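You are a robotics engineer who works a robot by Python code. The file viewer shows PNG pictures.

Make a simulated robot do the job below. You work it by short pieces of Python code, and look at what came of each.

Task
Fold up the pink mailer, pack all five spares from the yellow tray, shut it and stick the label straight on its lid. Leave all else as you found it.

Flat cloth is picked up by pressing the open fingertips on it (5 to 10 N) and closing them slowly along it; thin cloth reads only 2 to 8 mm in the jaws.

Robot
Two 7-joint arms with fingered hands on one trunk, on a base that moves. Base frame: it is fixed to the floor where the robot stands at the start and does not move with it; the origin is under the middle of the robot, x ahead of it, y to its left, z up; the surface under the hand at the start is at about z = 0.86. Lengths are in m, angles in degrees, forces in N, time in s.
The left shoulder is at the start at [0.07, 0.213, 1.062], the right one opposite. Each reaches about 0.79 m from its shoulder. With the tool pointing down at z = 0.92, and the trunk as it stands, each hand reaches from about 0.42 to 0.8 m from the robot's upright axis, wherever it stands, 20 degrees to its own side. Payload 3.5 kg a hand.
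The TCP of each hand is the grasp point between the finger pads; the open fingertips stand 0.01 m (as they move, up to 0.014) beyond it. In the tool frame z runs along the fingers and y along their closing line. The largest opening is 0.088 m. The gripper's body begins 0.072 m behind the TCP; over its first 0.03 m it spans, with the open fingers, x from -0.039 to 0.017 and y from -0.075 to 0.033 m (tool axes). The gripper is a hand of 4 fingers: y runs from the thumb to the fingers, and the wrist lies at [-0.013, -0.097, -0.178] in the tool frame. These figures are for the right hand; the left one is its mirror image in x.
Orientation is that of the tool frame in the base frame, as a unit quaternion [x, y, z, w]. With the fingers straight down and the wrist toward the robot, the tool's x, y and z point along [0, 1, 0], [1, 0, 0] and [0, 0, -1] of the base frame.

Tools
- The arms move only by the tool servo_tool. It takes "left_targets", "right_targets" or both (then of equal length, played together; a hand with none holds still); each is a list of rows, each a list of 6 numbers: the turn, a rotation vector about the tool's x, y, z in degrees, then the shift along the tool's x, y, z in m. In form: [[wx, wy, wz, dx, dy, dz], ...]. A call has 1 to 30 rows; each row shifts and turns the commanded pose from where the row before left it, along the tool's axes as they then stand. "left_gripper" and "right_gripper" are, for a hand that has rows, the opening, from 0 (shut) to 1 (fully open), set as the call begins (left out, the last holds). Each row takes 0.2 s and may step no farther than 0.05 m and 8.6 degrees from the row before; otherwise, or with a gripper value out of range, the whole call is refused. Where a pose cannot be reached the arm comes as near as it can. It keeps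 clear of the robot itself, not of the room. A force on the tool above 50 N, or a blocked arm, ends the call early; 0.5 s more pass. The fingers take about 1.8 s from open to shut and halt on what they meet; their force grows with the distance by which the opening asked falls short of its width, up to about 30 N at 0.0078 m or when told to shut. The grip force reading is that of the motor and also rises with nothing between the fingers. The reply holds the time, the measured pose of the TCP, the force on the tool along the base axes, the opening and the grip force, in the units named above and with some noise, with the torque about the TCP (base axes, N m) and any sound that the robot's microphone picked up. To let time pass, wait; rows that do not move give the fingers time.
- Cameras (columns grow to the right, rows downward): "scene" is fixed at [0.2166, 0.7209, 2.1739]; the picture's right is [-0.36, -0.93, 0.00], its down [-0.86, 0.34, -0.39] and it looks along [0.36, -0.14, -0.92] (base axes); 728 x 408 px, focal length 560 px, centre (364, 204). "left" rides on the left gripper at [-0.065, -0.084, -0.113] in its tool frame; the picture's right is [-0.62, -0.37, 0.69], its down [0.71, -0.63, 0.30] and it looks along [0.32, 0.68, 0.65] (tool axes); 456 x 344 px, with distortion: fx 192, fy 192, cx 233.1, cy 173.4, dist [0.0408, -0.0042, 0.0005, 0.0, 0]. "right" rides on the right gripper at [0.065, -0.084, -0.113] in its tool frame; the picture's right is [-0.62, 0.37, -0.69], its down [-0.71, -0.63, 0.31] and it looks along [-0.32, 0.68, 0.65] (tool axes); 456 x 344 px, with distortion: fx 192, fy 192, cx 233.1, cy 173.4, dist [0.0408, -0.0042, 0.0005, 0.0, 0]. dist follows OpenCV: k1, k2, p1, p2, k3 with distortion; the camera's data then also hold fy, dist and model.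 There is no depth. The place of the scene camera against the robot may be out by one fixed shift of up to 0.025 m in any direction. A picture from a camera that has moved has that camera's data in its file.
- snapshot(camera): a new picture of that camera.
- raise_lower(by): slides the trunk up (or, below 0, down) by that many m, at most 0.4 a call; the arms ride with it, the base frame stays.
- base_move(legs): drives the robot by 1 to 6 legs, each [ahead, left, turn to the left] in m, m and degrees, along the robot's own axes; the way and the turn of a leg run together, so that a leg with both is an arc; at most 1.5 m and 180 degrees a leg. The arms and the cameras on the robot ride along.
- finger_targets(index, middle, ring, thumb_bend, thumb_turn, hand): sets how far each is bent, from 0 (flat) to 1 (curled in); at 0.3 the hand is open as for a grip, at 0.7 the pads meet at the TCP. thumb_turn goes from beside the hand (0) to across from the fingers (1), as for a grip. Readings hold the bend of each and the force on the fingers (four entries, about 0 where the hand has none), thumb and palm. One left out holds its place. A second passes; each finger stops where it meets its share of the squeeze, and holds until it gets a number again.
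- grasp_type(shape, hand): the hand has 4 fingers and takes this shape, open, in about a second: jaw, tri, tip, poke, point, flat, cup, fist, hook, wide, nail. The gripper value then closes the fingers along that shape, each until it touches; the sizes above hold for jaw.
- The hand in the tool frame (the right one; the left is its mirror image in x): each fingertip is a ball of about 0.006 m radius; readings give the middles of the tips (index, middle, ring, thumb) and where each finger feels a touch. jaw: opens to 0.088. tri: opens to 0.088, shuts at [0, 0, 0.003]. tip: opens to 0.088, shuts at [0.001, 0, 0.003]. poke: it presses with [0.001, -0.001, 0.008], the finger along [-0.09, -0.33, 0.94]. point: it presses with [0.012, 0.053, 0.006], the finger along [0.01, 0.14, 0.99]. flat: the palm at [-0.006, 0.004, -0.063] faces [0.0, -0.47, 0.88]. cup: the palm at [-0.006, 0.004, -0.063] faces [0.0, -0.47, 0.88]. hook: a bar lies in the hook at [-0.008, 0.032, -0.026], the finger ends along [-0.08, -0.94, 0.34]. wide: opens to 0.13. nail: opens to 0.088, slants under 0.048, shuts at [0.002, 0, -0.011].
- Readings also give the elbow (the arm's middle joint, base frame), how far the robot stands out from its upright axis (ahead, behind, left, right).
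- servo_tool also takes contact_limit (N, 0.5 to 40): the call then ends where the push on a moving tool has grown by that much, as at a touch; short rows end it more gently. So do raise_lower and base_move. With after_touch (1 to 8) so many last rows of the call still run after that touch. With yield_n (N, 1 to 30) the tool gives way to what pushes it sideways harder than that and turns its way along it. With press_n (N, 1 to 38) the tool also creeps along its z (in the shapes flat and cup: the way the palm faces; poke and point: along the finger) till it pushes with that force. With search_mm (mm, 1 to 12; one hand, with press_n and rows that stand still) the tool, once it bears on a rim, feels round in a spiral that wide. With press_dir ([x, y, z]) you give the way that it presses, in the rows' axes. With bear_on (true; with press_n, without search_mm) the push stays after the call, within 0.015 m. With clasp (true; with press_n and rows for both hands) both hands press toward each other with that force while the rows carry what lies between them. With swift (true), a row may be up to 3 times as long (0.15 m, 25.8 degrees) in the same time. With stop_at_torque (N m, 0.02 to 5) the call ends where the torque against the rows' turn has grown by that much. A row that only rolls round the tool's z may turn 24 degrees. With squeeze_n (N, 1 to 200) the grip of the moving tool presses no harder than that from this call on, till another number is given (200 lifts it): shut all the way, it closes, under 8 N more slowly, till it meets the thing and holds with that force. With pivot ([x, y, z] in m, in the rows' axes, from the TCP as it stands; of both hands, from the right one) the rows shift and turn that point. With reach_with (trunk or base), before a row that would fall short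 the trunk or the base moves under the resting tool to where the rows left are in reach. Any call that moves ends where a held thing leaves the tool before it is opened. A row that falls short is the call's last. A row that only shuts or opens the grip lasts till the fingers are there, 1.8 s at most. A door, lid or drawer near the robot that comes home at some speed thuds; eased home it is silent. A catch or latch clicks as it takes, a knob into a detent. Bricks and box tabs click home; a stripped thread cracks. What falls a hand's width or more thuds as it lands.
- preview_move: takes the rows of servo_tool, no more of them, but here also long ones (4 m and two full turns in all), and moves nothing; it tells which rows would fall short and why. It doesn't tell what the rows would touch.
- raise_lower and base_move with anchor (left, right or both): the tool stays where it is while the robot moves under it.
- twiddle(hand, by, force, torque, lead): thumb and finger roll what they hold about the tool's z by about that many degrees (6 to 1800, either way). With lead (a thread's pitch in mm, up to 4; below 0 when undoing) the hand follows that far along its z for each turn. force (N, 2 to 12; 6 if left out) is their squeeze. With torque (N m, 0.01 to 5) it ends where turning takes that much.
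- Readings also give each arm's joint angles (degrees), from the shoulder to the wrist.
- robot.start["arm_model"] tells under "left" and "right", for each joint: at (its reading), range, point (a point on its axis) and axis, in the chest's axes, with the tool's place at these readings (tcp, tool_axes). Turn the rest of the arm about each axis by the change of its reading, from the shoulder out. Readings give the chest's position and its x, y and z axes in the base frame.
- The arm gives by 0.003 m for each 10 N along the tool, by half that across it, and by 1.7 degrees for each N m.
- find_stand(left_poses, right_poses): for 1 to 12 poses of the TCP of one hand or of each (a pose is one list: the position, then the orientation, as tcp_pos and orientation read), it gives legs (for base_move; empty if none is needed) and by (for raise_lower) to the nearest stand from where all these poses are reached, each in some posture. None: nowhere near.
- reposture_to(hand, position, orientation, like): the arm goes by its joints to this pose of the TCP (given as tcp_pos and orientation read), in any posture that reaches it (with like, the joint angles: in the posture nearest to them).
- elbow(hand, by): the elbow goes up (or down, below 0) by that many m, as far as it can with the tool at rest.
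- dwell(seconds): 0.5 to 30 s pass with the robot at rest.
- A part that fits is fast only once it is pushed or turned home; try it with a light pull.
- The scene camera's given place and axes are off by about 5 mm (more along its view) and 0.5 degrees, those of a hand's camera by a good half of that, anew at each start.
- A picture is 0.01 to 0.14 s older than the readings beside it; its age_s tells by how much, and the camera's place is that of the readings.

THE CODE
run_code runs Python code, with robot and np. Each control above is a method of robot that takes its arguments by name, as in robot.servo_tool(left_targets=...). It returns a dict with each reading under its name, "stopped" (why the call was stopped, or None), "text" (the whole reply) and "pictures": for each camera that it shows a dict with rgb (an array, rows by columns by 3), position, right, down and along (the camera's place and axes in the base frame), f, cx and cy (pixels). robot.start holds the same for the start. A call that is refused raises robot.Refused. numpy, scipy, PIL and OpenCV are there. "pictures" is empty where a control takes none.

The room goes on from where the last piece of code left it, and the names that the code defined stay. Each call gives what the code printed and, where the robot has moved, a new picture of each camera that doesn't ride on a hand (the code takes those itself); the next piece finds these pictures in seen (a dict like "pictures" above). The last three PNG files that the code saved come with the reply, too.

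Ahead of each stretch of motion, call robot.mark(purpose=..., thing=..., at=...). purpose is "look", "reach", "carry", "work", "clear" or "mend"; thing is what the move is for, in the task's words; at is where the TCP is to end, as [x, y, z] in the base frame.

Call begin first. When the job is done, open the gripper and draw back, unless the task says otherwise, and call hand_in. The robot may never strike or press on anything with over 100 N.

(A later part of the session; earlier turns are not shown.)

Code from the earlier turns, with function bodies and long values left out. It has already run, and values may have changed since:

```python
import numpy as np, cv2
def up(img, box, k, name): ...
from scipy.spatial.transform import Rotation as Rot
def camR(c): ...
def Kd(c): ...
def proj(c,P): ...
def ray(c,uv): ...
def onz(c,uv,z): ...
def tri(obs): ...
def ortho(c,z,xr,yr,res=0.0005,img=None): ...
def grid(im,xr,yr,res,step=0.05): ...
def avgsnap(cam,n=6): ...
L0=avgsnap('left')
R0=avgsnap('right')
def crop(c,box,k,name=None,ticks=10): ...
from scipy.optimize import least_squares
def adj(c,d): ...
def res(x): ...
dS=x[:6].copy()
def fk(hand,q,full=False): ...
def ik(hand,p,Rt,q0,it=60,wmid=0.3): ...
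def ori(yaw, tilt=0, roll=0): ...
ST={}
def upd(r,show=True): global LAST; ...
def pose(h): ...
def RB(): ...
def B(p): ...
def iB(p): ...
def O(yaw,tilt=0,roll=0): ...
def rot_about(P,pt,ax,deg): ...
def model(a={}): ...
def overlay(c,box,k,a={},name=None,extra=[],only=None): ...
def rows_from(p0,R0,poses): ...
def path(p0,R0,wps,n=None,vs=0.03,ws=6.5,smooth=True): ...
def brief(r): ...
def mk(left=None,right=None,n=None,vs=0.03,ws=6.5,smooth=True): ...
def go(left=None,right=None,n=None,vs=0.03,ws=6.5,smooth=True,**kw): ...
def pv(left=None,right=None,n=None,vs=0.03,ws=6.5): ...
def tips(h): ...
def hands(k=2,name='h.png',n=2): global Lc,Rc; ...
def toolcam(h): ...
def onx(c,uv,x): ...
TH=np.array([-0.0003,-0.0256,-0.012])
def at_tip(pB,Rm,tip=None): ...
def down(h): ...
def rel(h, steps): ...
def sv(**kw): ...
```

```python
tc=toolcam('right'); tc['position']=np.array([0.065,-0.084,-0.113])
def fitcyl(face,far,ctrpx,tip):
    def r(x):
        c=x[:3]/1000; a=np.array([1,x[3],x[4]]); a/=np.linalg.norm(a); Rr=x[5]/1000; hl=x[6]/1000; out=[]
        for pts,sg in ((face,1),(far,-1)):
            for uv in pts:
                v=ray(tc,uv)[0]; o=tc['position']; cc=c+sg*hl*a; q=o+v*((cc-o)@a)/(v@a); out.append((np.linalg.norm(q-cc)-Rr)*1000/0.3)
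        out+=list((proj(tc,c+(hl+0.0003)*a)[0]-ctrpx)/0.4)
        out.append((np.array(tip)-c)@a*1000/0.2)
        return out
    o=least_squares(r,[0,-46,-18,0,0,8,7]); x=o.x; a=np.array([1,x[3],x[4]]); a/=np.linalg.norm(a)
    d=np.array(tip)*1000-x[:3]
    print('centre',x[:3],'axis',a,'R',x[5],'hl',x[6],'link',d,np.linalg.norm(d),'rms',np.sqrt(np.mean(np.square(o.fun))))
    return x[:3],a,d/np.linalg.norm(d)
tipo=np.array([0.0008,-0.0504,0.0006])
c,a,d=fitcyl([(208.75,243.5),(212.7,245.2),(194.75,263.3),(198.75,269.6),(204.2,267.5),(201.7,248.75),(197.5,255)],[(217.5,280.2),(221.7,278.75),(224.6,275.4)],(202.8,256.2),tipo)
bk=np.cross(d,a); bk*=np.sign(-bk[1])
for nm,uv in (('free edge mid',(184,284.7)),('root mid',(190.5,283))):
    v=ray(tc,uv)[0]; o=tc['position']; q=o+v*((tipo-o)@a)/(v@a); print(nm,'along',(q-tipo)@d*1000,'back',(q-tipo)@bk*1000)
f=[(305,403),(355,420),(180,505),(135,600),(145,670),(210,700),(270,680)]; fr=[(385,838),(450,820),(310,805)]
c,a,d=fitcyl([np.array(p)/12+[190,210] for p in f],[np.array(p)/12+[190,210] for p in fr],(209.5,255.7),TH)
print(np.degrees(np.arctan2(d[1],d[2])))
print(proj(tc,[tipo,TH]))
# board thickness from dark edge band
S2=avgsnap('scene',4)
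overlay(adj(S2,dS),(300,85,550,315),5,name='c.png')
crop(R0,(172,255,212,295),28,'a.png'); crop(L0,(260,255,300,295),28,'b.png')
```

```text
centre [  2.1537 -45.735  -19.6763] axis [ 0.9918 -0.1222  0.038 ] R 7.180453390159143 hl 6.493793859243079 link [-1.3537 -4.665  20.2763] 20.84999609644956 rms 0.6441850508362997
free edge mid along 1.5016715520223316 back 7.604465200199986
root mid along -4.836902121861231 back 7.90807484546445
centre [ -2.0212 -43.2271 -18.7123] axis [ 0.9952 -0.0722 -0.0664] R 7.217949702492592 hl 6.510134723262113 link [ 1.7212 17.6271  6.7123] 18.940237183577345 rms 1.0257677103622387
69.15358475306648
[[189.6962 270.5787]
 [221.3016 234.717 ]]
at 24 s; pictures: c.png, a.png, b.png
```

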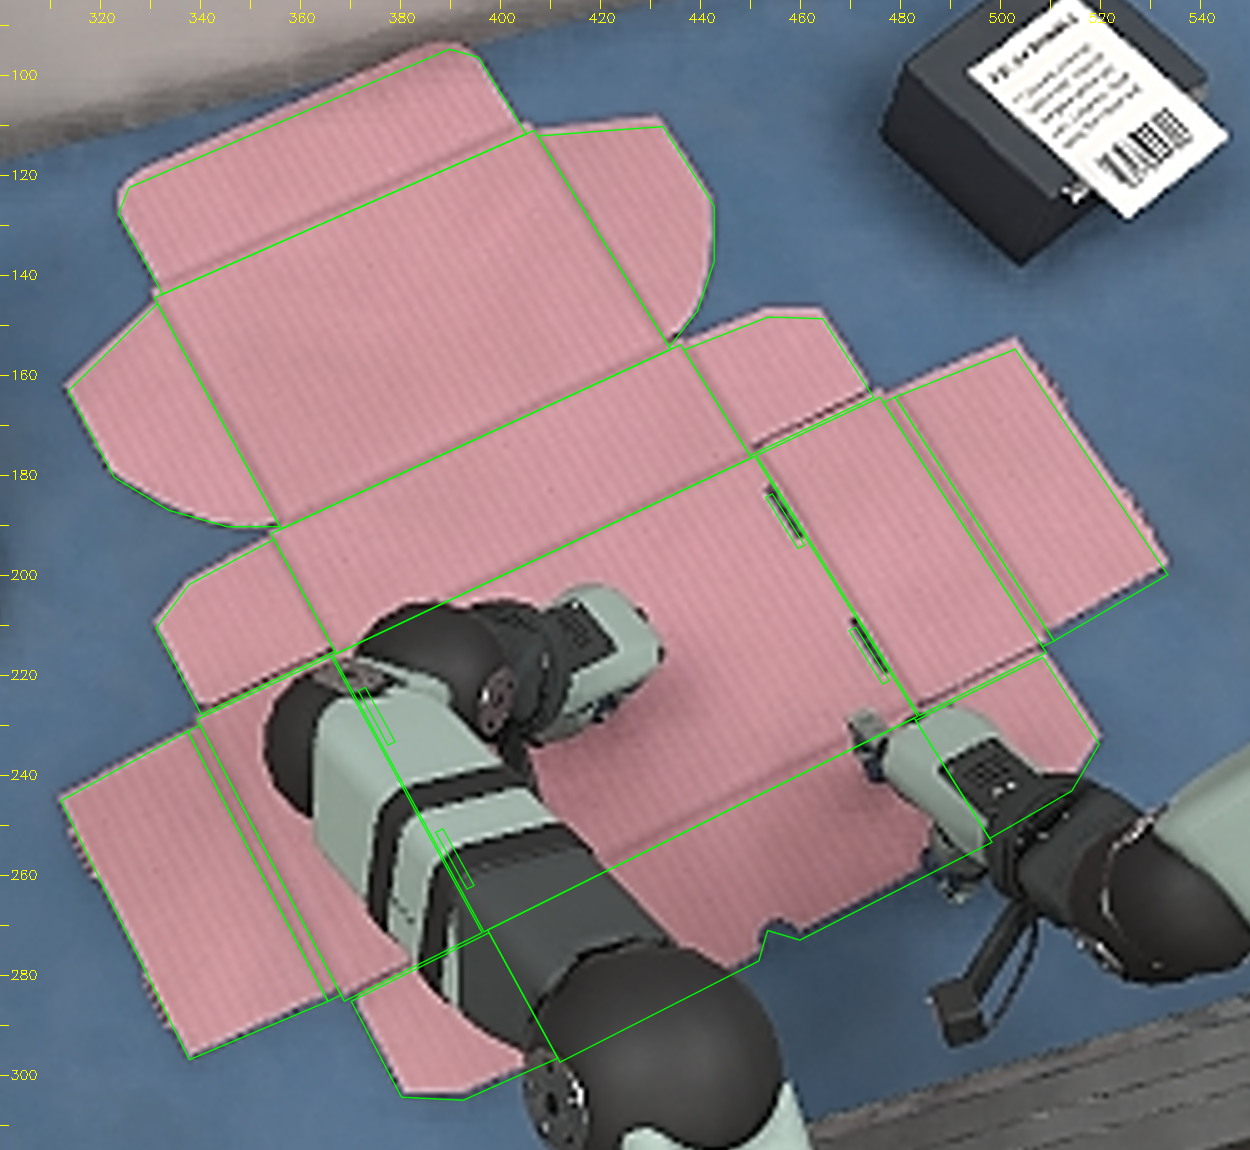

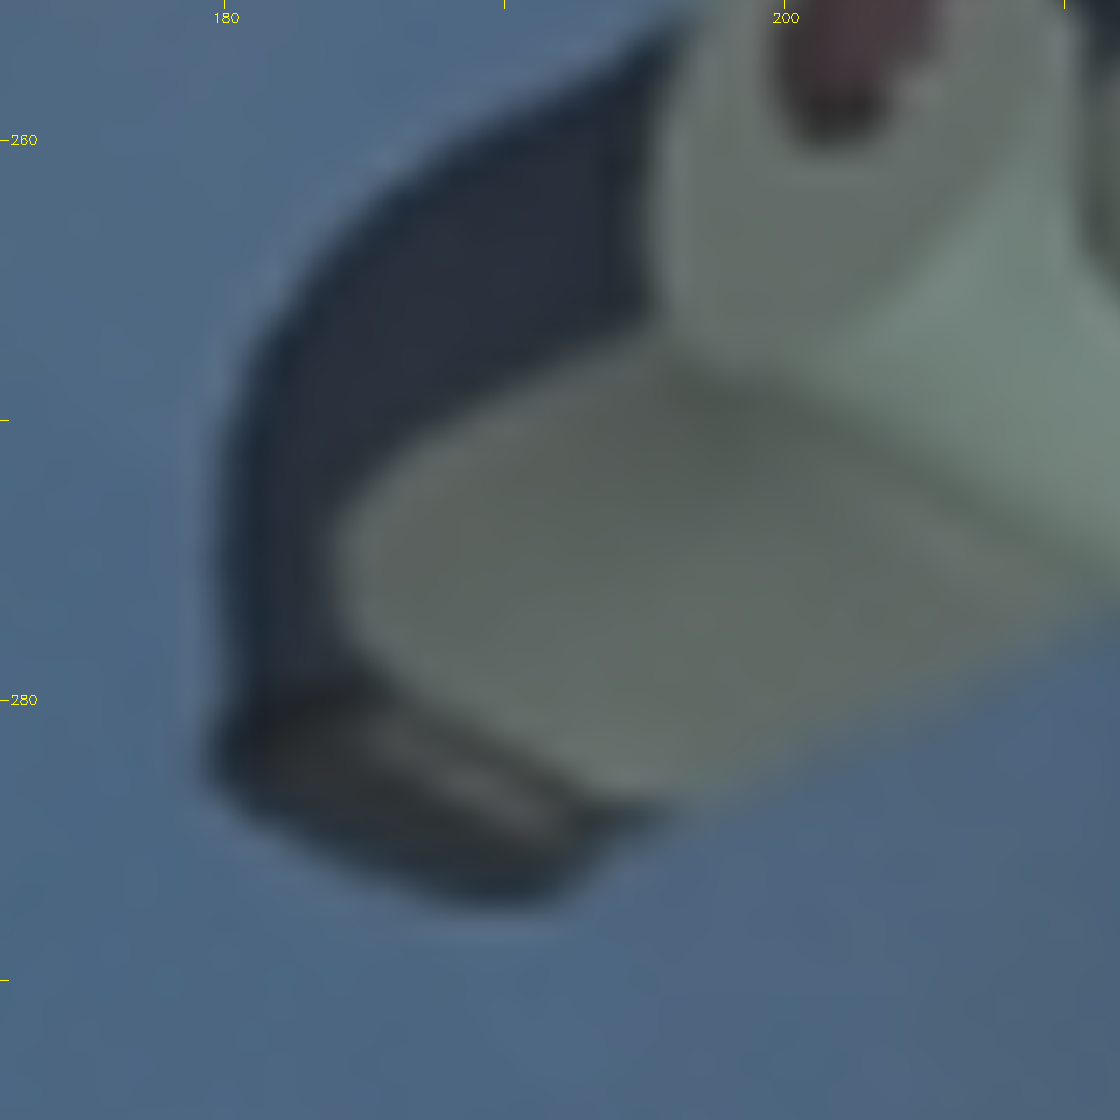

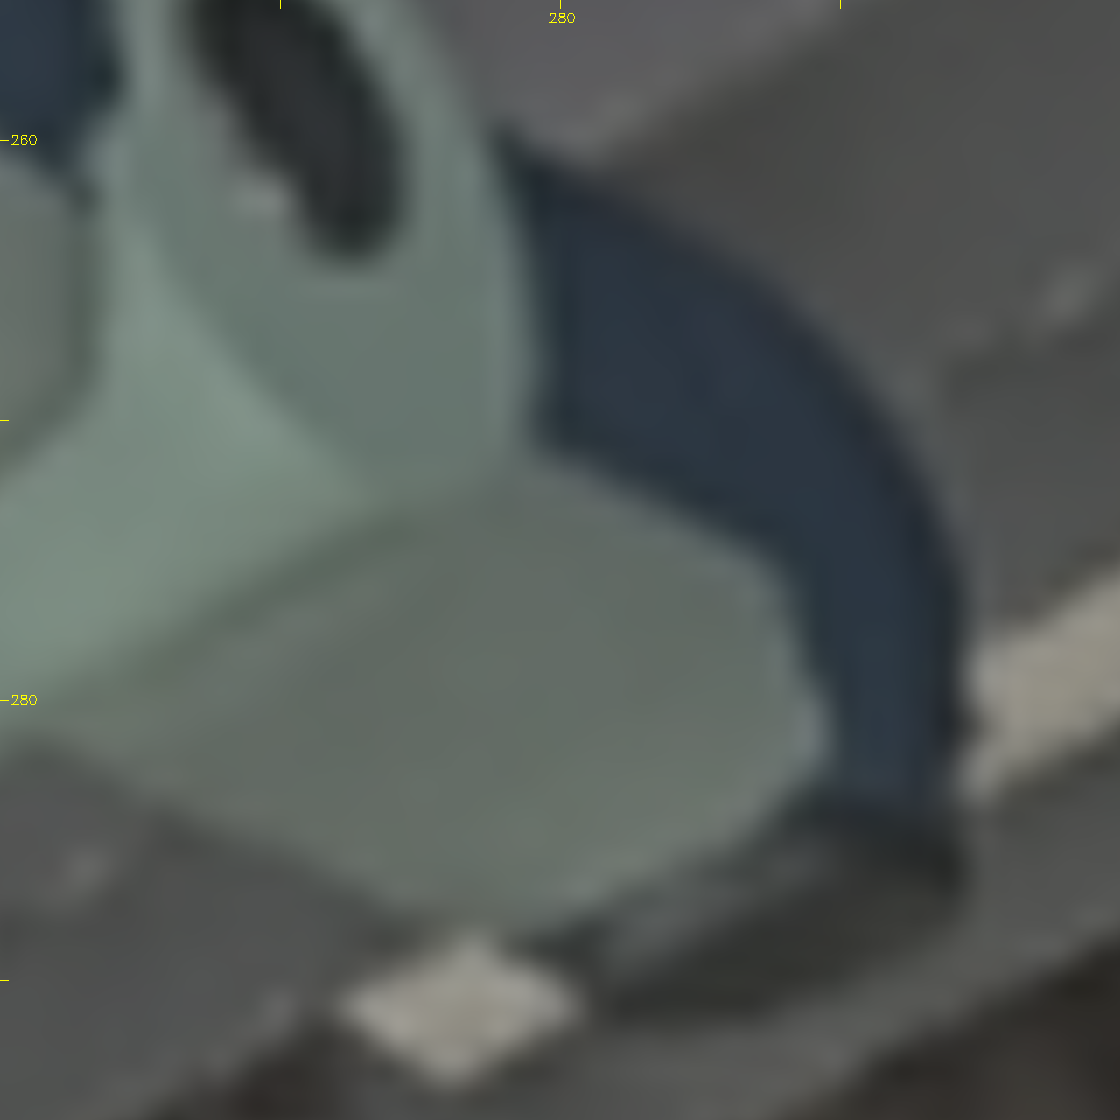

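```python
BO=np.array([0.6108,0.380,0.863]); BYAW=5.3
robot.mark(purpose='mend',thing='front wall edge of the pink mailer',at=list(B([-140,-30,-5])))
r=go(right=[at_tip([-166,-62,16],O(40,5)),at_tip([-170,-50,7],O(60,5))],n=10)
r=sv(left_targets=[[0]*6]*4,press_n=18,press_dir=down('left'),bear_on=True)
print(ST['left_fingertips'][0],tips('right'))
r=sv(right_targets=rel('right',[[0,0,0]]*3+[[2,0,0]]*6+[[0,0,0]]*2),press_n=3,press_dir=down('right'))
print(tips('right'))
hands(); crop(Rc,(170,170,300,300),9,'b.png')
```

```text
t 26.7 stopped: None
  left B [-7.1 28.1  9.1] F(box) [ 1.4 -2.   9.7] w 0.0001 g 0.0 ff [9.7, 0.1, 0.1, 0.0, 0.1, 0.0] q [110. -13. -17.  60. -60. -18. -34.]
  right B [-156.3  -27.1   -3. ] F(box) [-0.2  0.5 -0.1] w 0.0375 g 0.1 ff [0.0, 0.0, 0.1, 0.1, 0.0, 0.0] q [119.  27.  36. 122.   5.  13. -69.]
  > right joints allow a turn about the tool's z of: [260.0, -140.0]
t 28.0 stopped: None
  left B [-7.2 27.4  8.5] F(box) [ 1.7 -1.1 19.7] w 0.0001 g 0.1 ff [19.3, 0.1, 0.0, 0.1, 0.0, 0.1] q [109. -13. -17.  59. -60. -18. -34.]
  right B [-158.1  -28.6   -3. ] F(box) [ 0.5 -0.1 -0.8] w 0.0375 g 0.1 ff [0.1, 0.0, 0.0, 0.0, 0.0, 0.1] q [119.  27.  36. 122.   5.  13. -69.]
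  > left joints allow a turn about the tool's z of: [20.0, -20.0]
[-0.0014, 0.0018, 0.0023] [[-146.8775   -8.8396   10.0371]
 [-154.2542  -38.1317   35.6749]
 [-144.3748  -47.6545   42.3752]
 [-172.1963  -50.6317    7.363 ]]
t 30.5 stopped: None
  left B [-8.  27.6  9. ] F(box) [ 1.2 -0.8 17.6] w 0.0001 g 0.1 ff [18.0, 0.0, 0.1, 0.1, 0.1, 0.0] q [109. -13. -17.  59. -60. -18. -34.]
  right B [-145.6  -27.8   -6.2] F(box) [-1.2 -0.1  3.1] w 0.0374 g 0.1 ff [0.3, 0.1, 0.0, 0.0, 2.6, 0.0] q [118.  26.  36. 119.   5.  12. -69.]
  > right joints allow a turn about the tool's z of: [160.0, -140.0]
[[-134.3376   -7.969     6.7926]
 [-141.6991  -37.2121   32.4906]
 [-131.8159  -46.7223   39.203 ]
 [-159.6586  -49.7656    4.2135]]
at 31 s; pictures: scene, h.png, b.png
```

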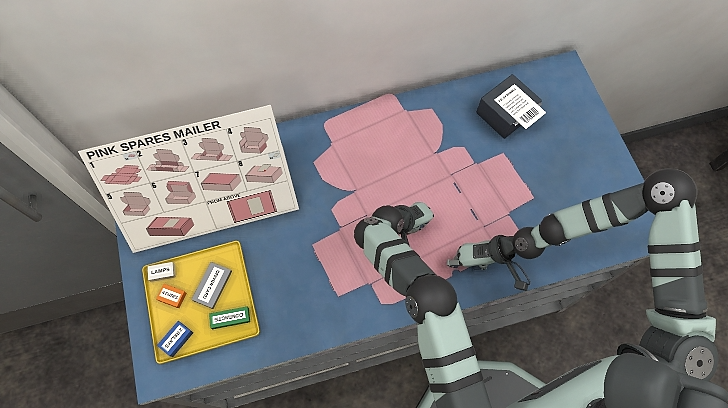

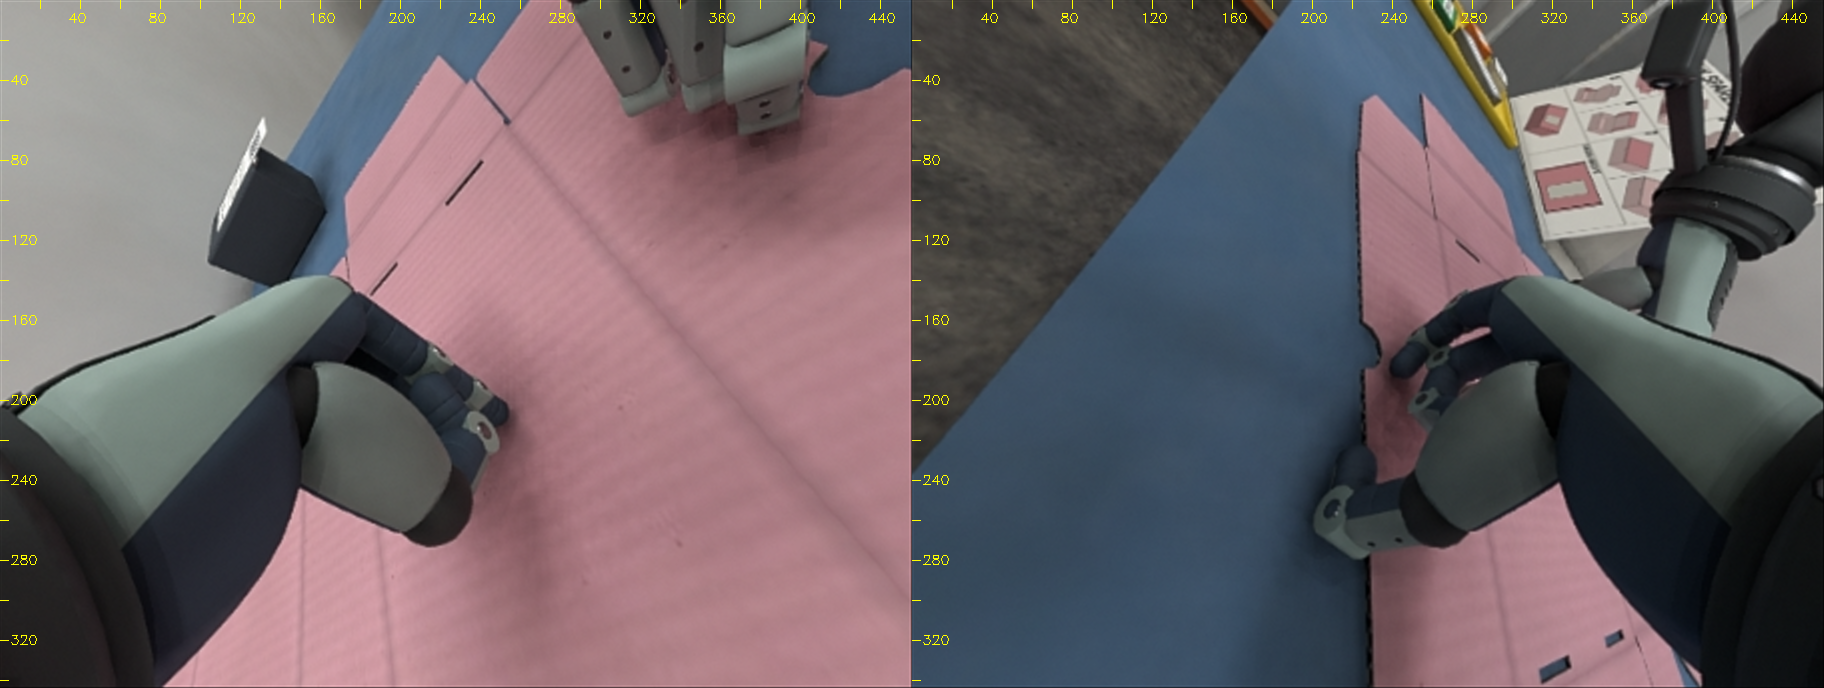

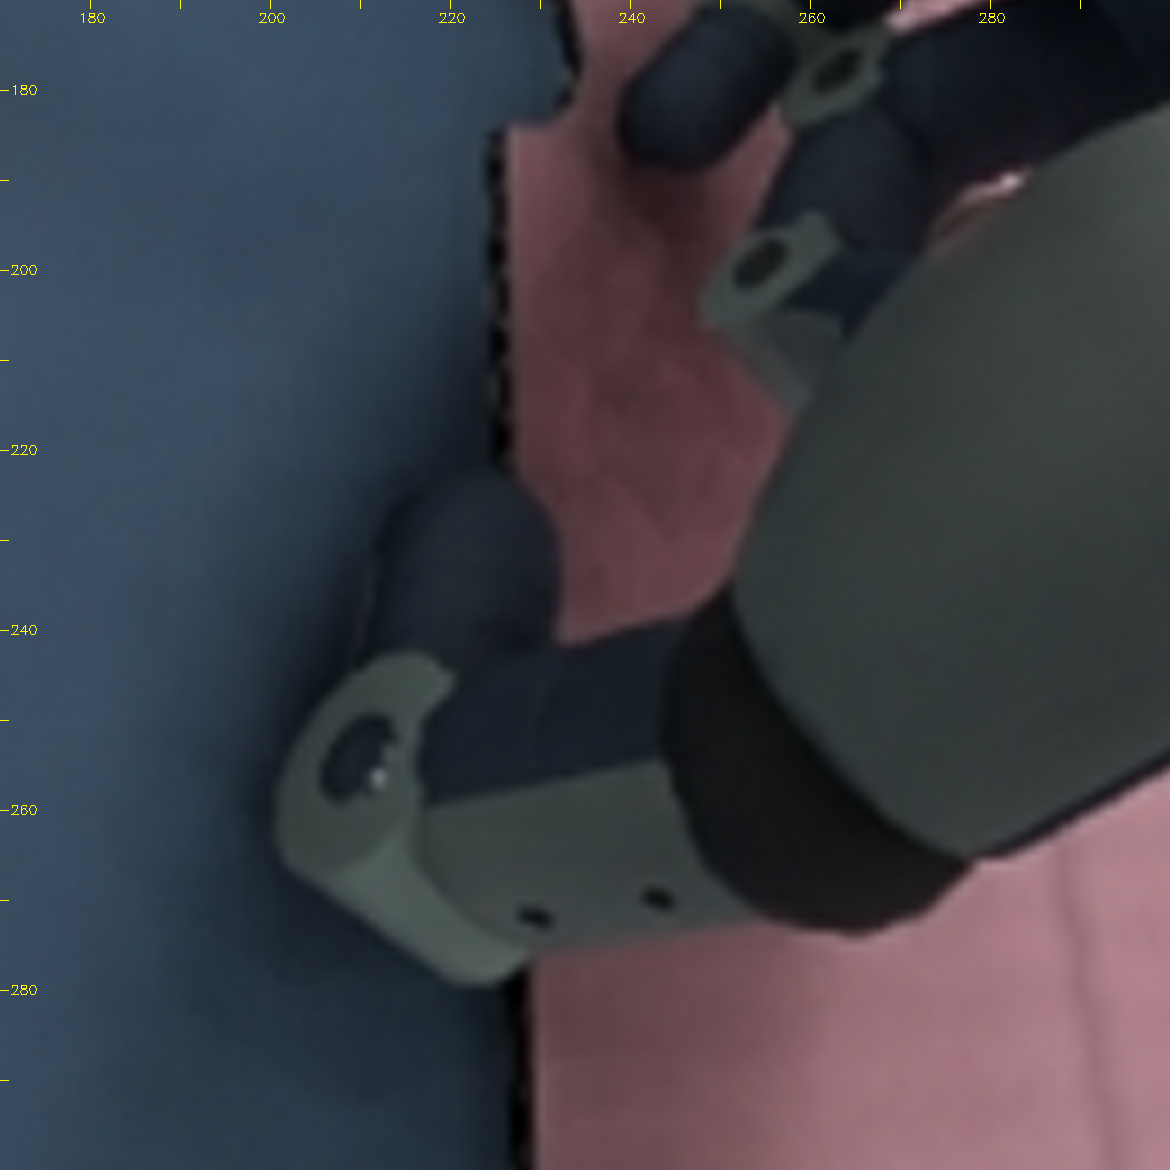

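```python
rows=rel('right',[[2,0,0]]*5+[[0,0,0]]*2)
rows[0][0]=-1.0; rows[1][0]=-1.0
r=sv(right_targets=rows,press_n=4,press_dir=down('right'),pivot=[0,-0.0256,-0.005])
print(tips('right'),ST['right_fingertips'][3])
hands(); crop(Rc,(170,170,300,300),9,'b.png')
```

```text
t 32.4 stopped: None
  left B [-8.2 27.8  9.1] F(box) [ 2.4  0.4 17.3] w 0.0001 g 0.0 ff [17.1, 0.0, 0.0, 0.1, 0.0, 0.0] q [109. -13. -17.  59. -60. -18. -34.]
  right B [-140.   -26.9   -5.1] F(box) [-9.1  0.3  3.5] w 0.0381 g 0.1 ff [0.1, 0.0, 0.0, 0.0, 10.4, 0.0] q [117.  27.  36. 118.   3.  11. -71.]
  > right joints allow a turn about the tool's z of: [180.0, -140.0]
[[-128.7796   -7.5369    8.5986]
 [-136.5028  -37.5203   33.3188]
 [-126.722   -47.2729   39.8306]
 [-155.9117  -48.5859    2.5607]] [0.0029, -0.0257, -0.0107]
at 32 s; pictures: scene, h.png, b.png
```

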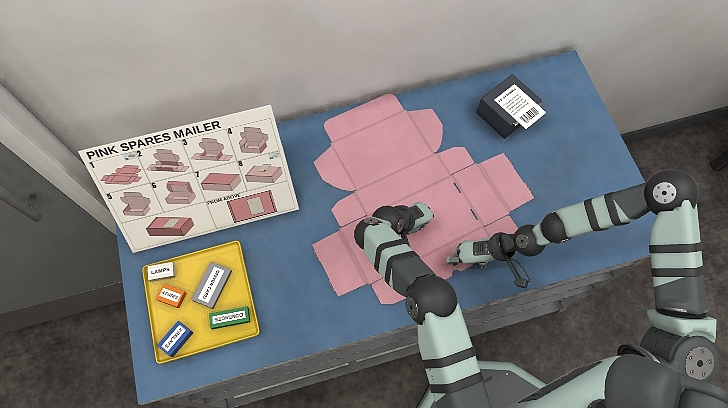

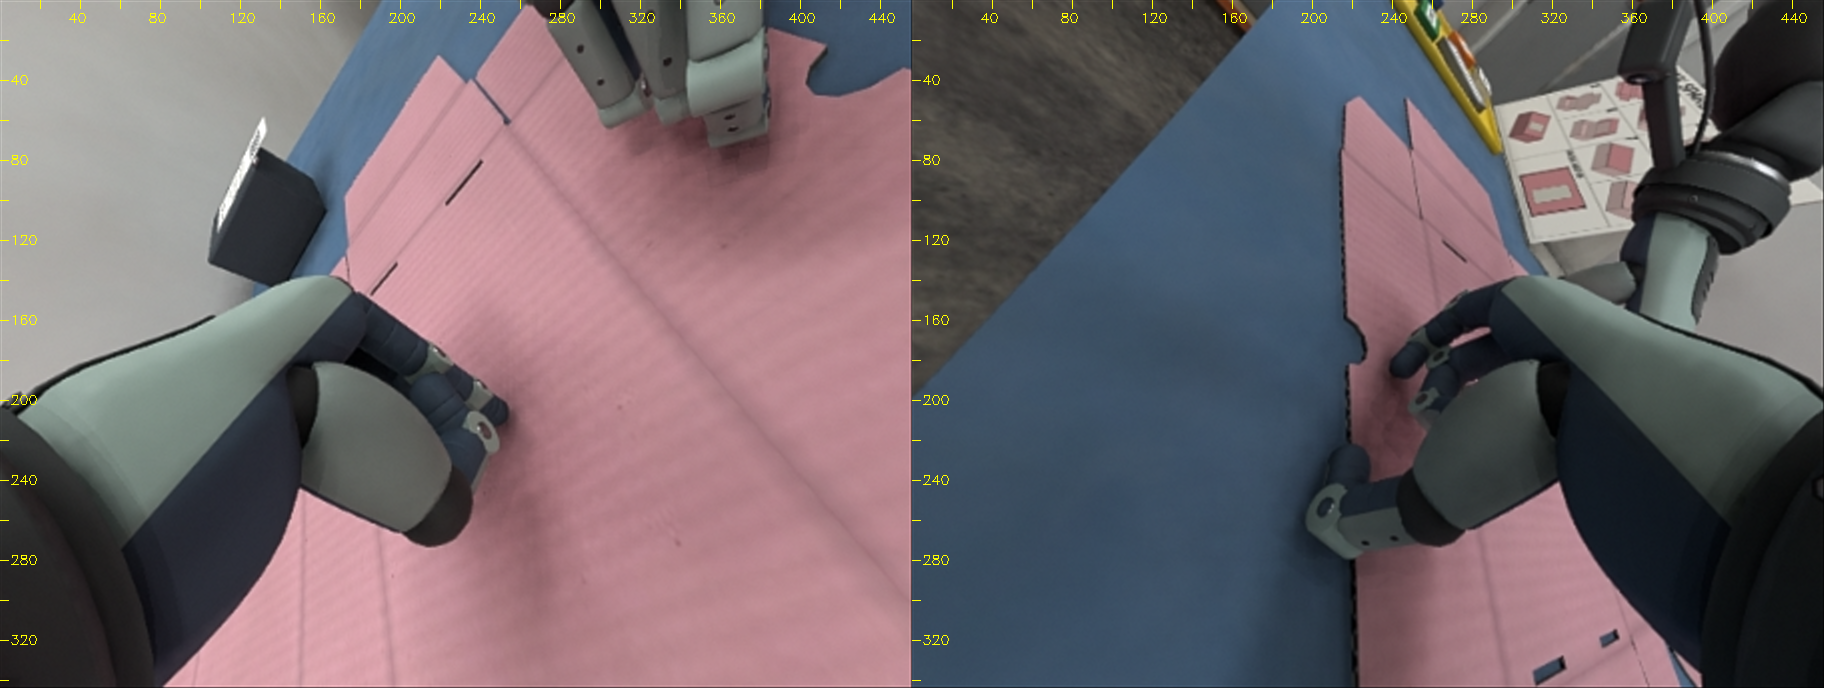

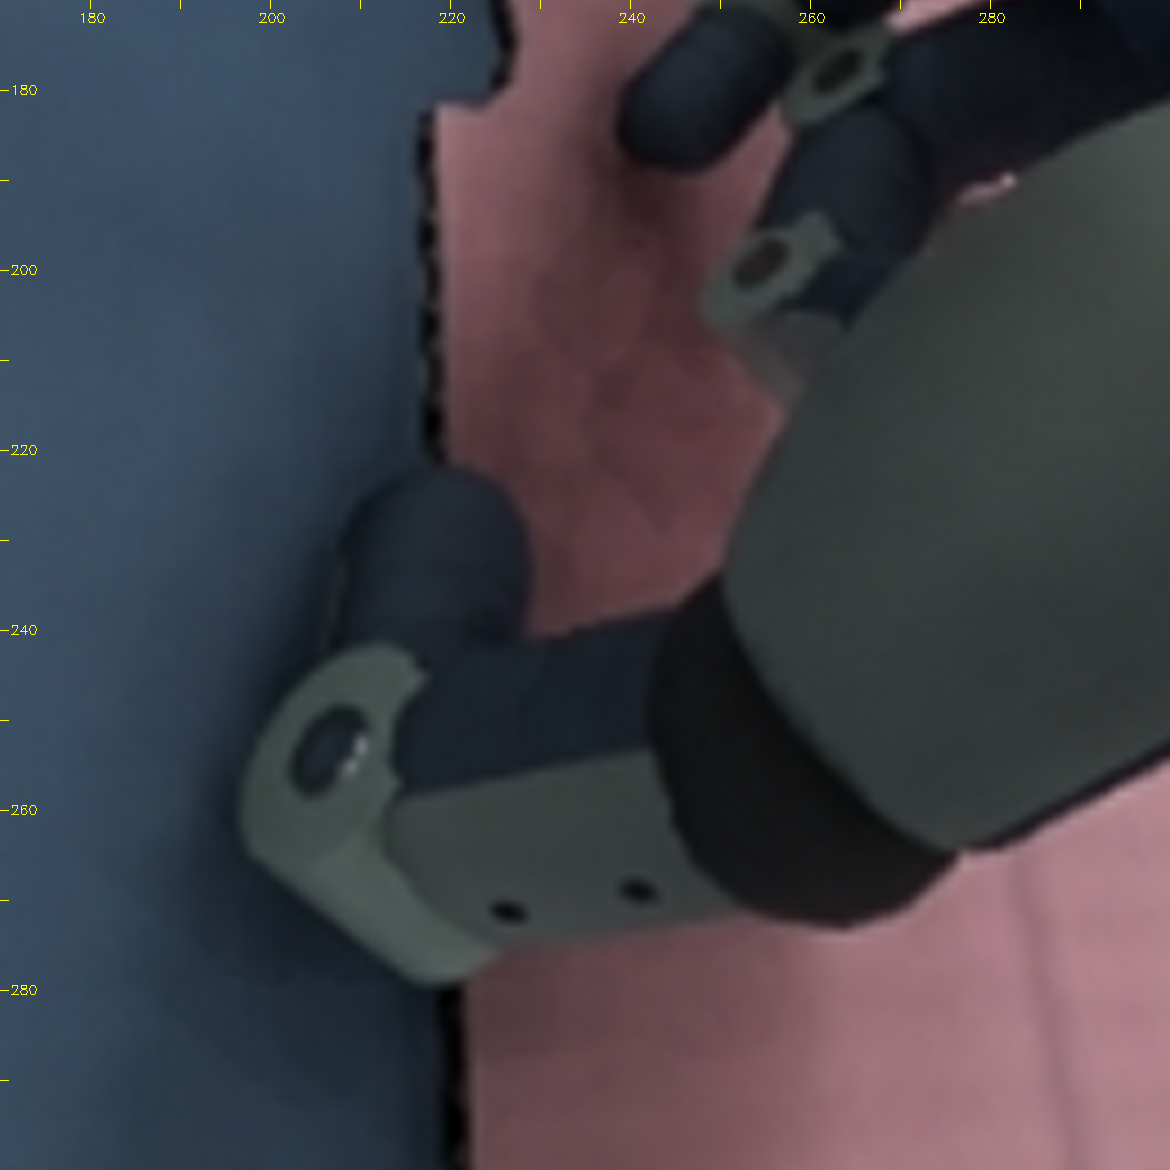

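```python
Lp=Lc
r=sv(right_targets=rel('right',[[0.2,0,1.5],[0.2,0,2],[0.2,0,2.5],[0,0,0],[0,0,0]]))
print(tips('right'),ST['right_fingertips'][3])
hands(); crop(Rc,(170,170,300,300),9,'b.png')
```

```text
t 33.9 stopped: None
  left B [-8.1 27.7  9. ] F(box) [ 2.3 -1.2 17. ] w 0.0001 g 0.1 ff [17.1, 0.0, 0.0, 0.1, 0.0, 0.0] q [109. -13. -17.  59. -60. -18. -34.]
  right B [-138.5  -27.1   -0.6] F(box) [-10.1   0.4  -0.5] w 0.0378 g 0.1 ff [0.0, 0.1, 0.1, 0.1, 9.2, 0.0] q [118.  28.  36. 119.   3.  11. -71.]
  > right joints allow a turn about the tool's z of: [180.0, -140.0]
[[-127.3702   -7.8714   13.2941]
 [-135.2657  -38.0101   37.7698]
 [-125.5316  -47.8108   44.2794]
 [-154.4877  -48.8635    6.8194]] [0.0029, -0.0257, -0.0107]
at 34 s; pictures: scene, h.png, b.png
```

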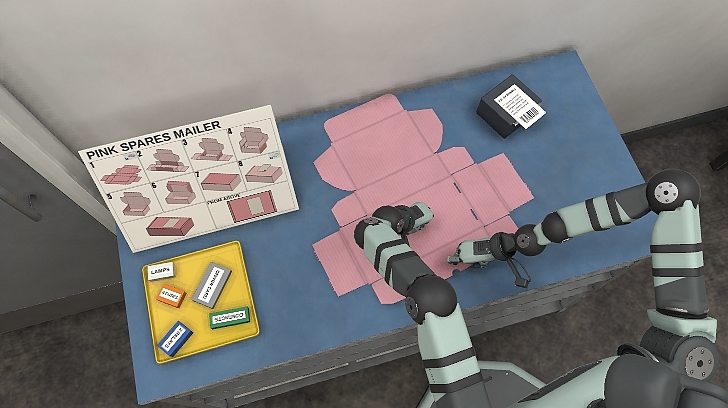

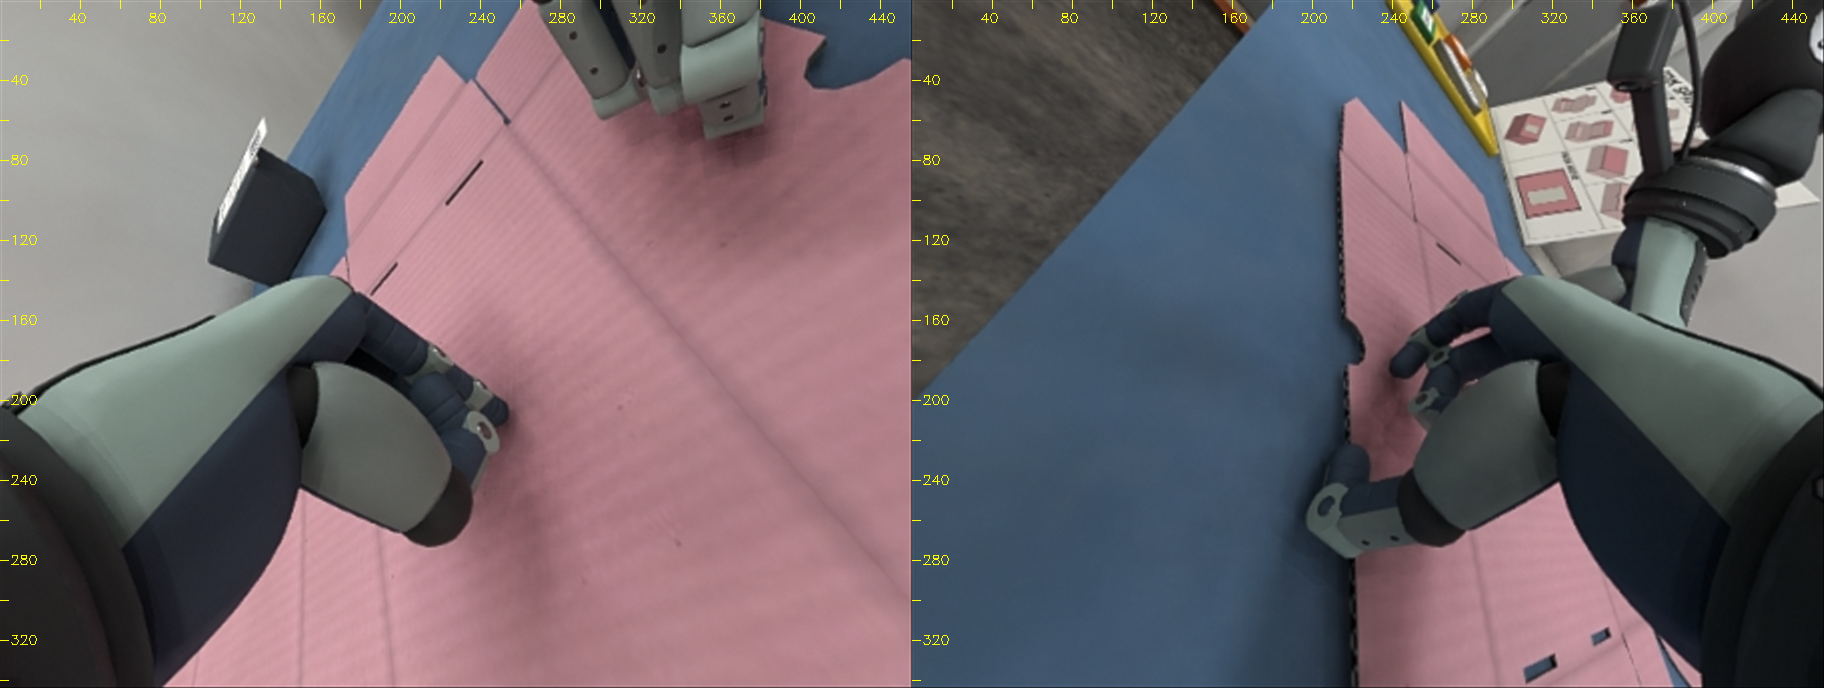

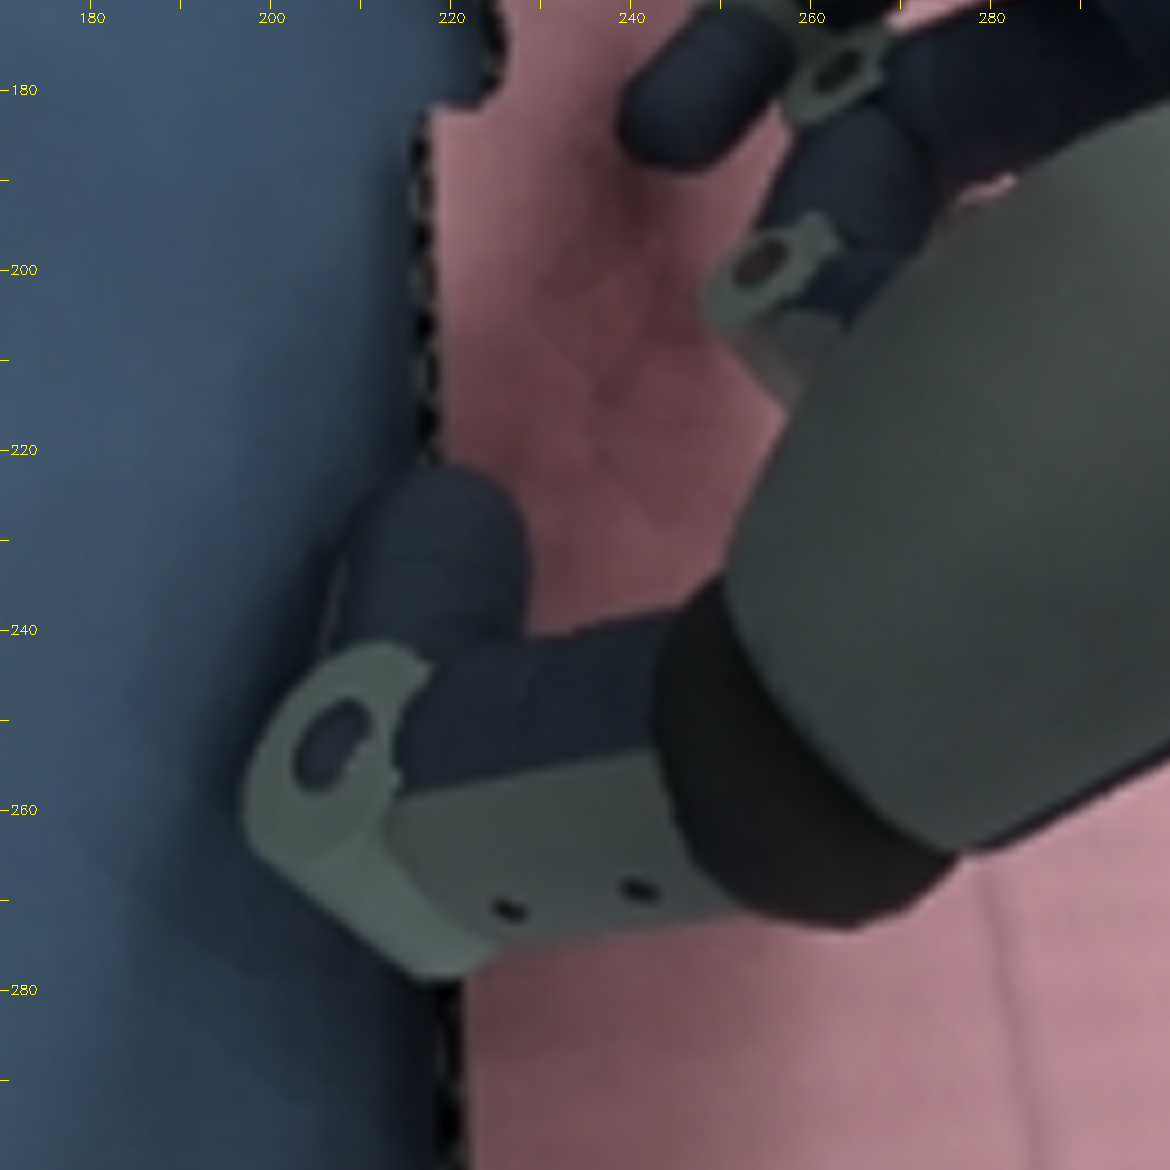

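```python
def arcsteps(r,a0,a1,n,dirn):
    # dirn: horizontal unit vector from crease to the flat panel's edge
    d=np.array([dirn[0],dirn[1],0.]); a=np.radians(np.linspace(a0,a1,n+1)); rr=np.linspace(*r,n+1) if isinstance(r,tuple) else np.full(n+1,r)
    P=rr[:,None]*(np.cos(a)[:,None]*d+np.sin(a)[:,None]*np.array([0,0,1.])); return [list(x) for x in np.diff(P,axis=0)]
robot.mark(purpose='work',thing='fold up the front wall of the pink mailer',at=list(B([-90,-27,62])))
r=sv(right_targets=rel('right',arcsteps((67.,68.),4,70,13,(-1,0))))
print(tips('right'),ST['right_fingertips'][3])
hands()
```

```text
t 37.8 stopped: None
  left B [-7.9 27.4  9. ] F(box) [ 0.9  0.4 18.6] w 0.0001 g 0.0 ff [18.6, 0.1, 0.0, 0.0, 0.0, 0.0] q [110. -13. -17.  59. -60. -18. -34.]
  right B [-91.6 -27.1  59.7] F(box) [ 0.   1.2 -1.2] w 0.0373 g 0.0 ff [0.0, 0.0, 0.0, 0.0, 0.2, 0.0] q [125.  26.  38. 111.   6.  -2. -66.]
  > right joints allow a turn about the tool's z of: [140.0, -150.0]
[[ -80.5446   -7.8088   73.6654]
 [ -88.6051  -37.9463   98.0887]
 [ -78.9157  -47.7509  104.6589]
 [-104.688   -49.5024   68.8385]] [0.0, -0.0246, -0.0124]
at 38 s; pictures: scene, h.png
```

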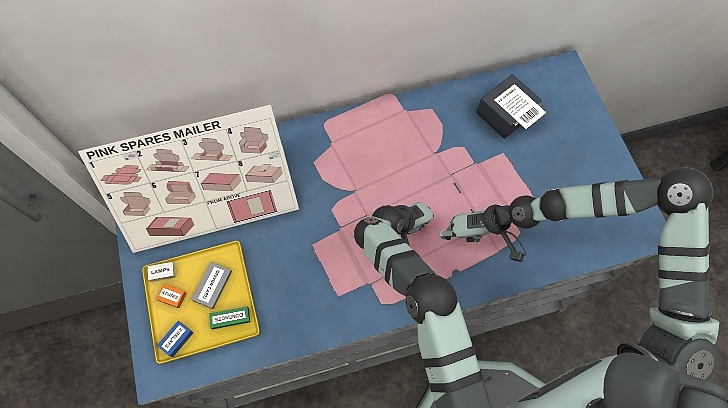

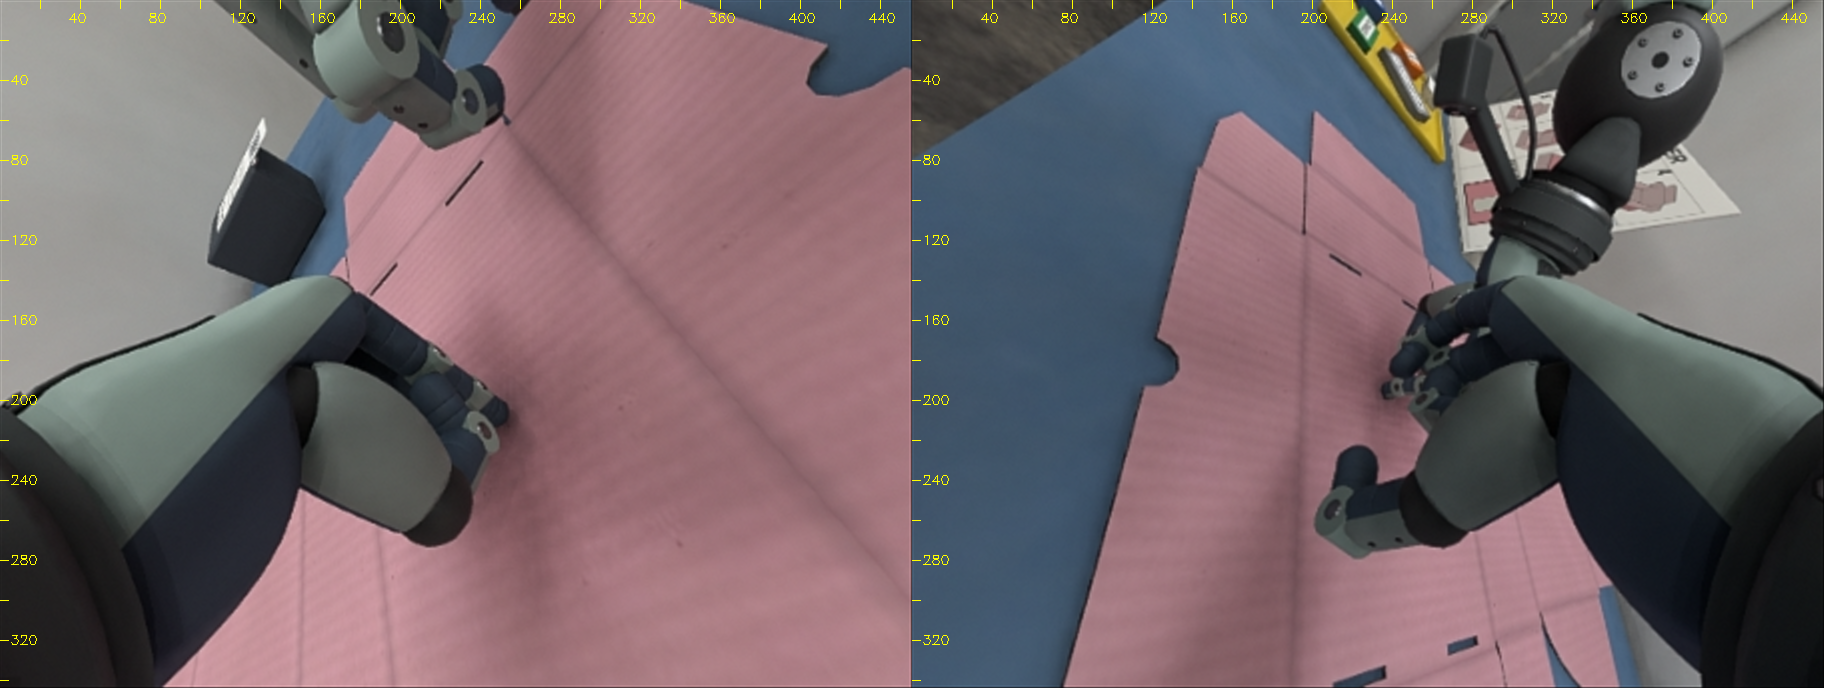

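```python
robot.mark(purpose='mend',thing='front wall edge of the pink mailer',at=list(B([-140,-30,-5])))
r=go(right=[at_tip([-150,-50,40],O(55,7)),at_tip([-166,-50,6],O(52,7))],n=6)
r=sv(left_targets=[[0]*6]*3,press_n=25,press_dir=down('left'),bear_on=True)
r=sv(right_targets=rel('right',[[0,0,0]]*2+[[3,0,0]]*6+[[0,0,0]]*3),press_n=4,press_dir=down('right'))
print(tips('right'),ST['right_fingertips'][3])
hands(); crop(Rc,(170,170,300,300),9,'b.png')
```

```text
t 39.5 stopped: None
  left B [-8.  27.5  9. ] F(box) [ 1.4  0.3 17.7] w 0.0001 g 0.2 ff [18.4, 0.0, 0.0, 0.0, 0.1, 0.0] q [109. -13. -17.  59. -60. -18. -34.]
  right B [-148.7  -28.4   -4.8] F(box) [ 0.1  0.2 -0.6] w 0.0373 g 0.0 ff [0.0, 0.0, 0.0, 0.1, 0.0, 0.0] q [118.  27.  36. 124.   6.  21. -64.]
  > right joints allow a turn about the tool's z of: [260.0, -140.0]
t 40.6 stopped: None
  left B [-6.8 27.   8.5] F(box) [ 2.  -1.5 25.8] w 0.0001 g 0.0 ff [24.8, 0.0, 0.0, 0.0, 0.1, 0.1] q [109. -13. -17.  59. -60. -18. -34.]
  right B [-148.8  -28.5   -4.5] F(box) [-0.3  1.   0.5] w 0.0373 g 0.0 ff [0.0, 0.0, 0.1, 0.0, 0.1, 0.0] q [118.  27.  36. 123.   6.  21. -64.]
  > left joints allow a turn about the tool's z of: [20.0, -20.0]
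t 43.3 stopped: None
  left B [-7.1 27.5  8.1] F(box) [ 2.6  0.5 24.8] w 0.0001 g 0.0 ff [24.3, 0.0, 0.0, 0.0, 0.0, 0.0] q [109. -13. -17.  58. -60. -18. -34.]
  right B [-135.2  -28.5   -3.4] F(box) [-11.1   0.6   3.3] w 0.0388 g 0.0 ff [0.0, 0.1, 0.0, 0.0, 13.0, 0.0] q [117.  26.  36. 120.   5.  18. -64.]
  > right joints allow a turn about the tool's z of: [160.0, -150.0]
[[-121.6448  -10.7312   10.2562]
 [-133.1804  -39.3923   35.0597]
 [-124.7388  -50.2946   41.6215]
 [-154.3743  -48.565     4.3102]] [0.003, -0.0265, -0.0108]
at 43 s; pictures: scene, h.png, b.png
```

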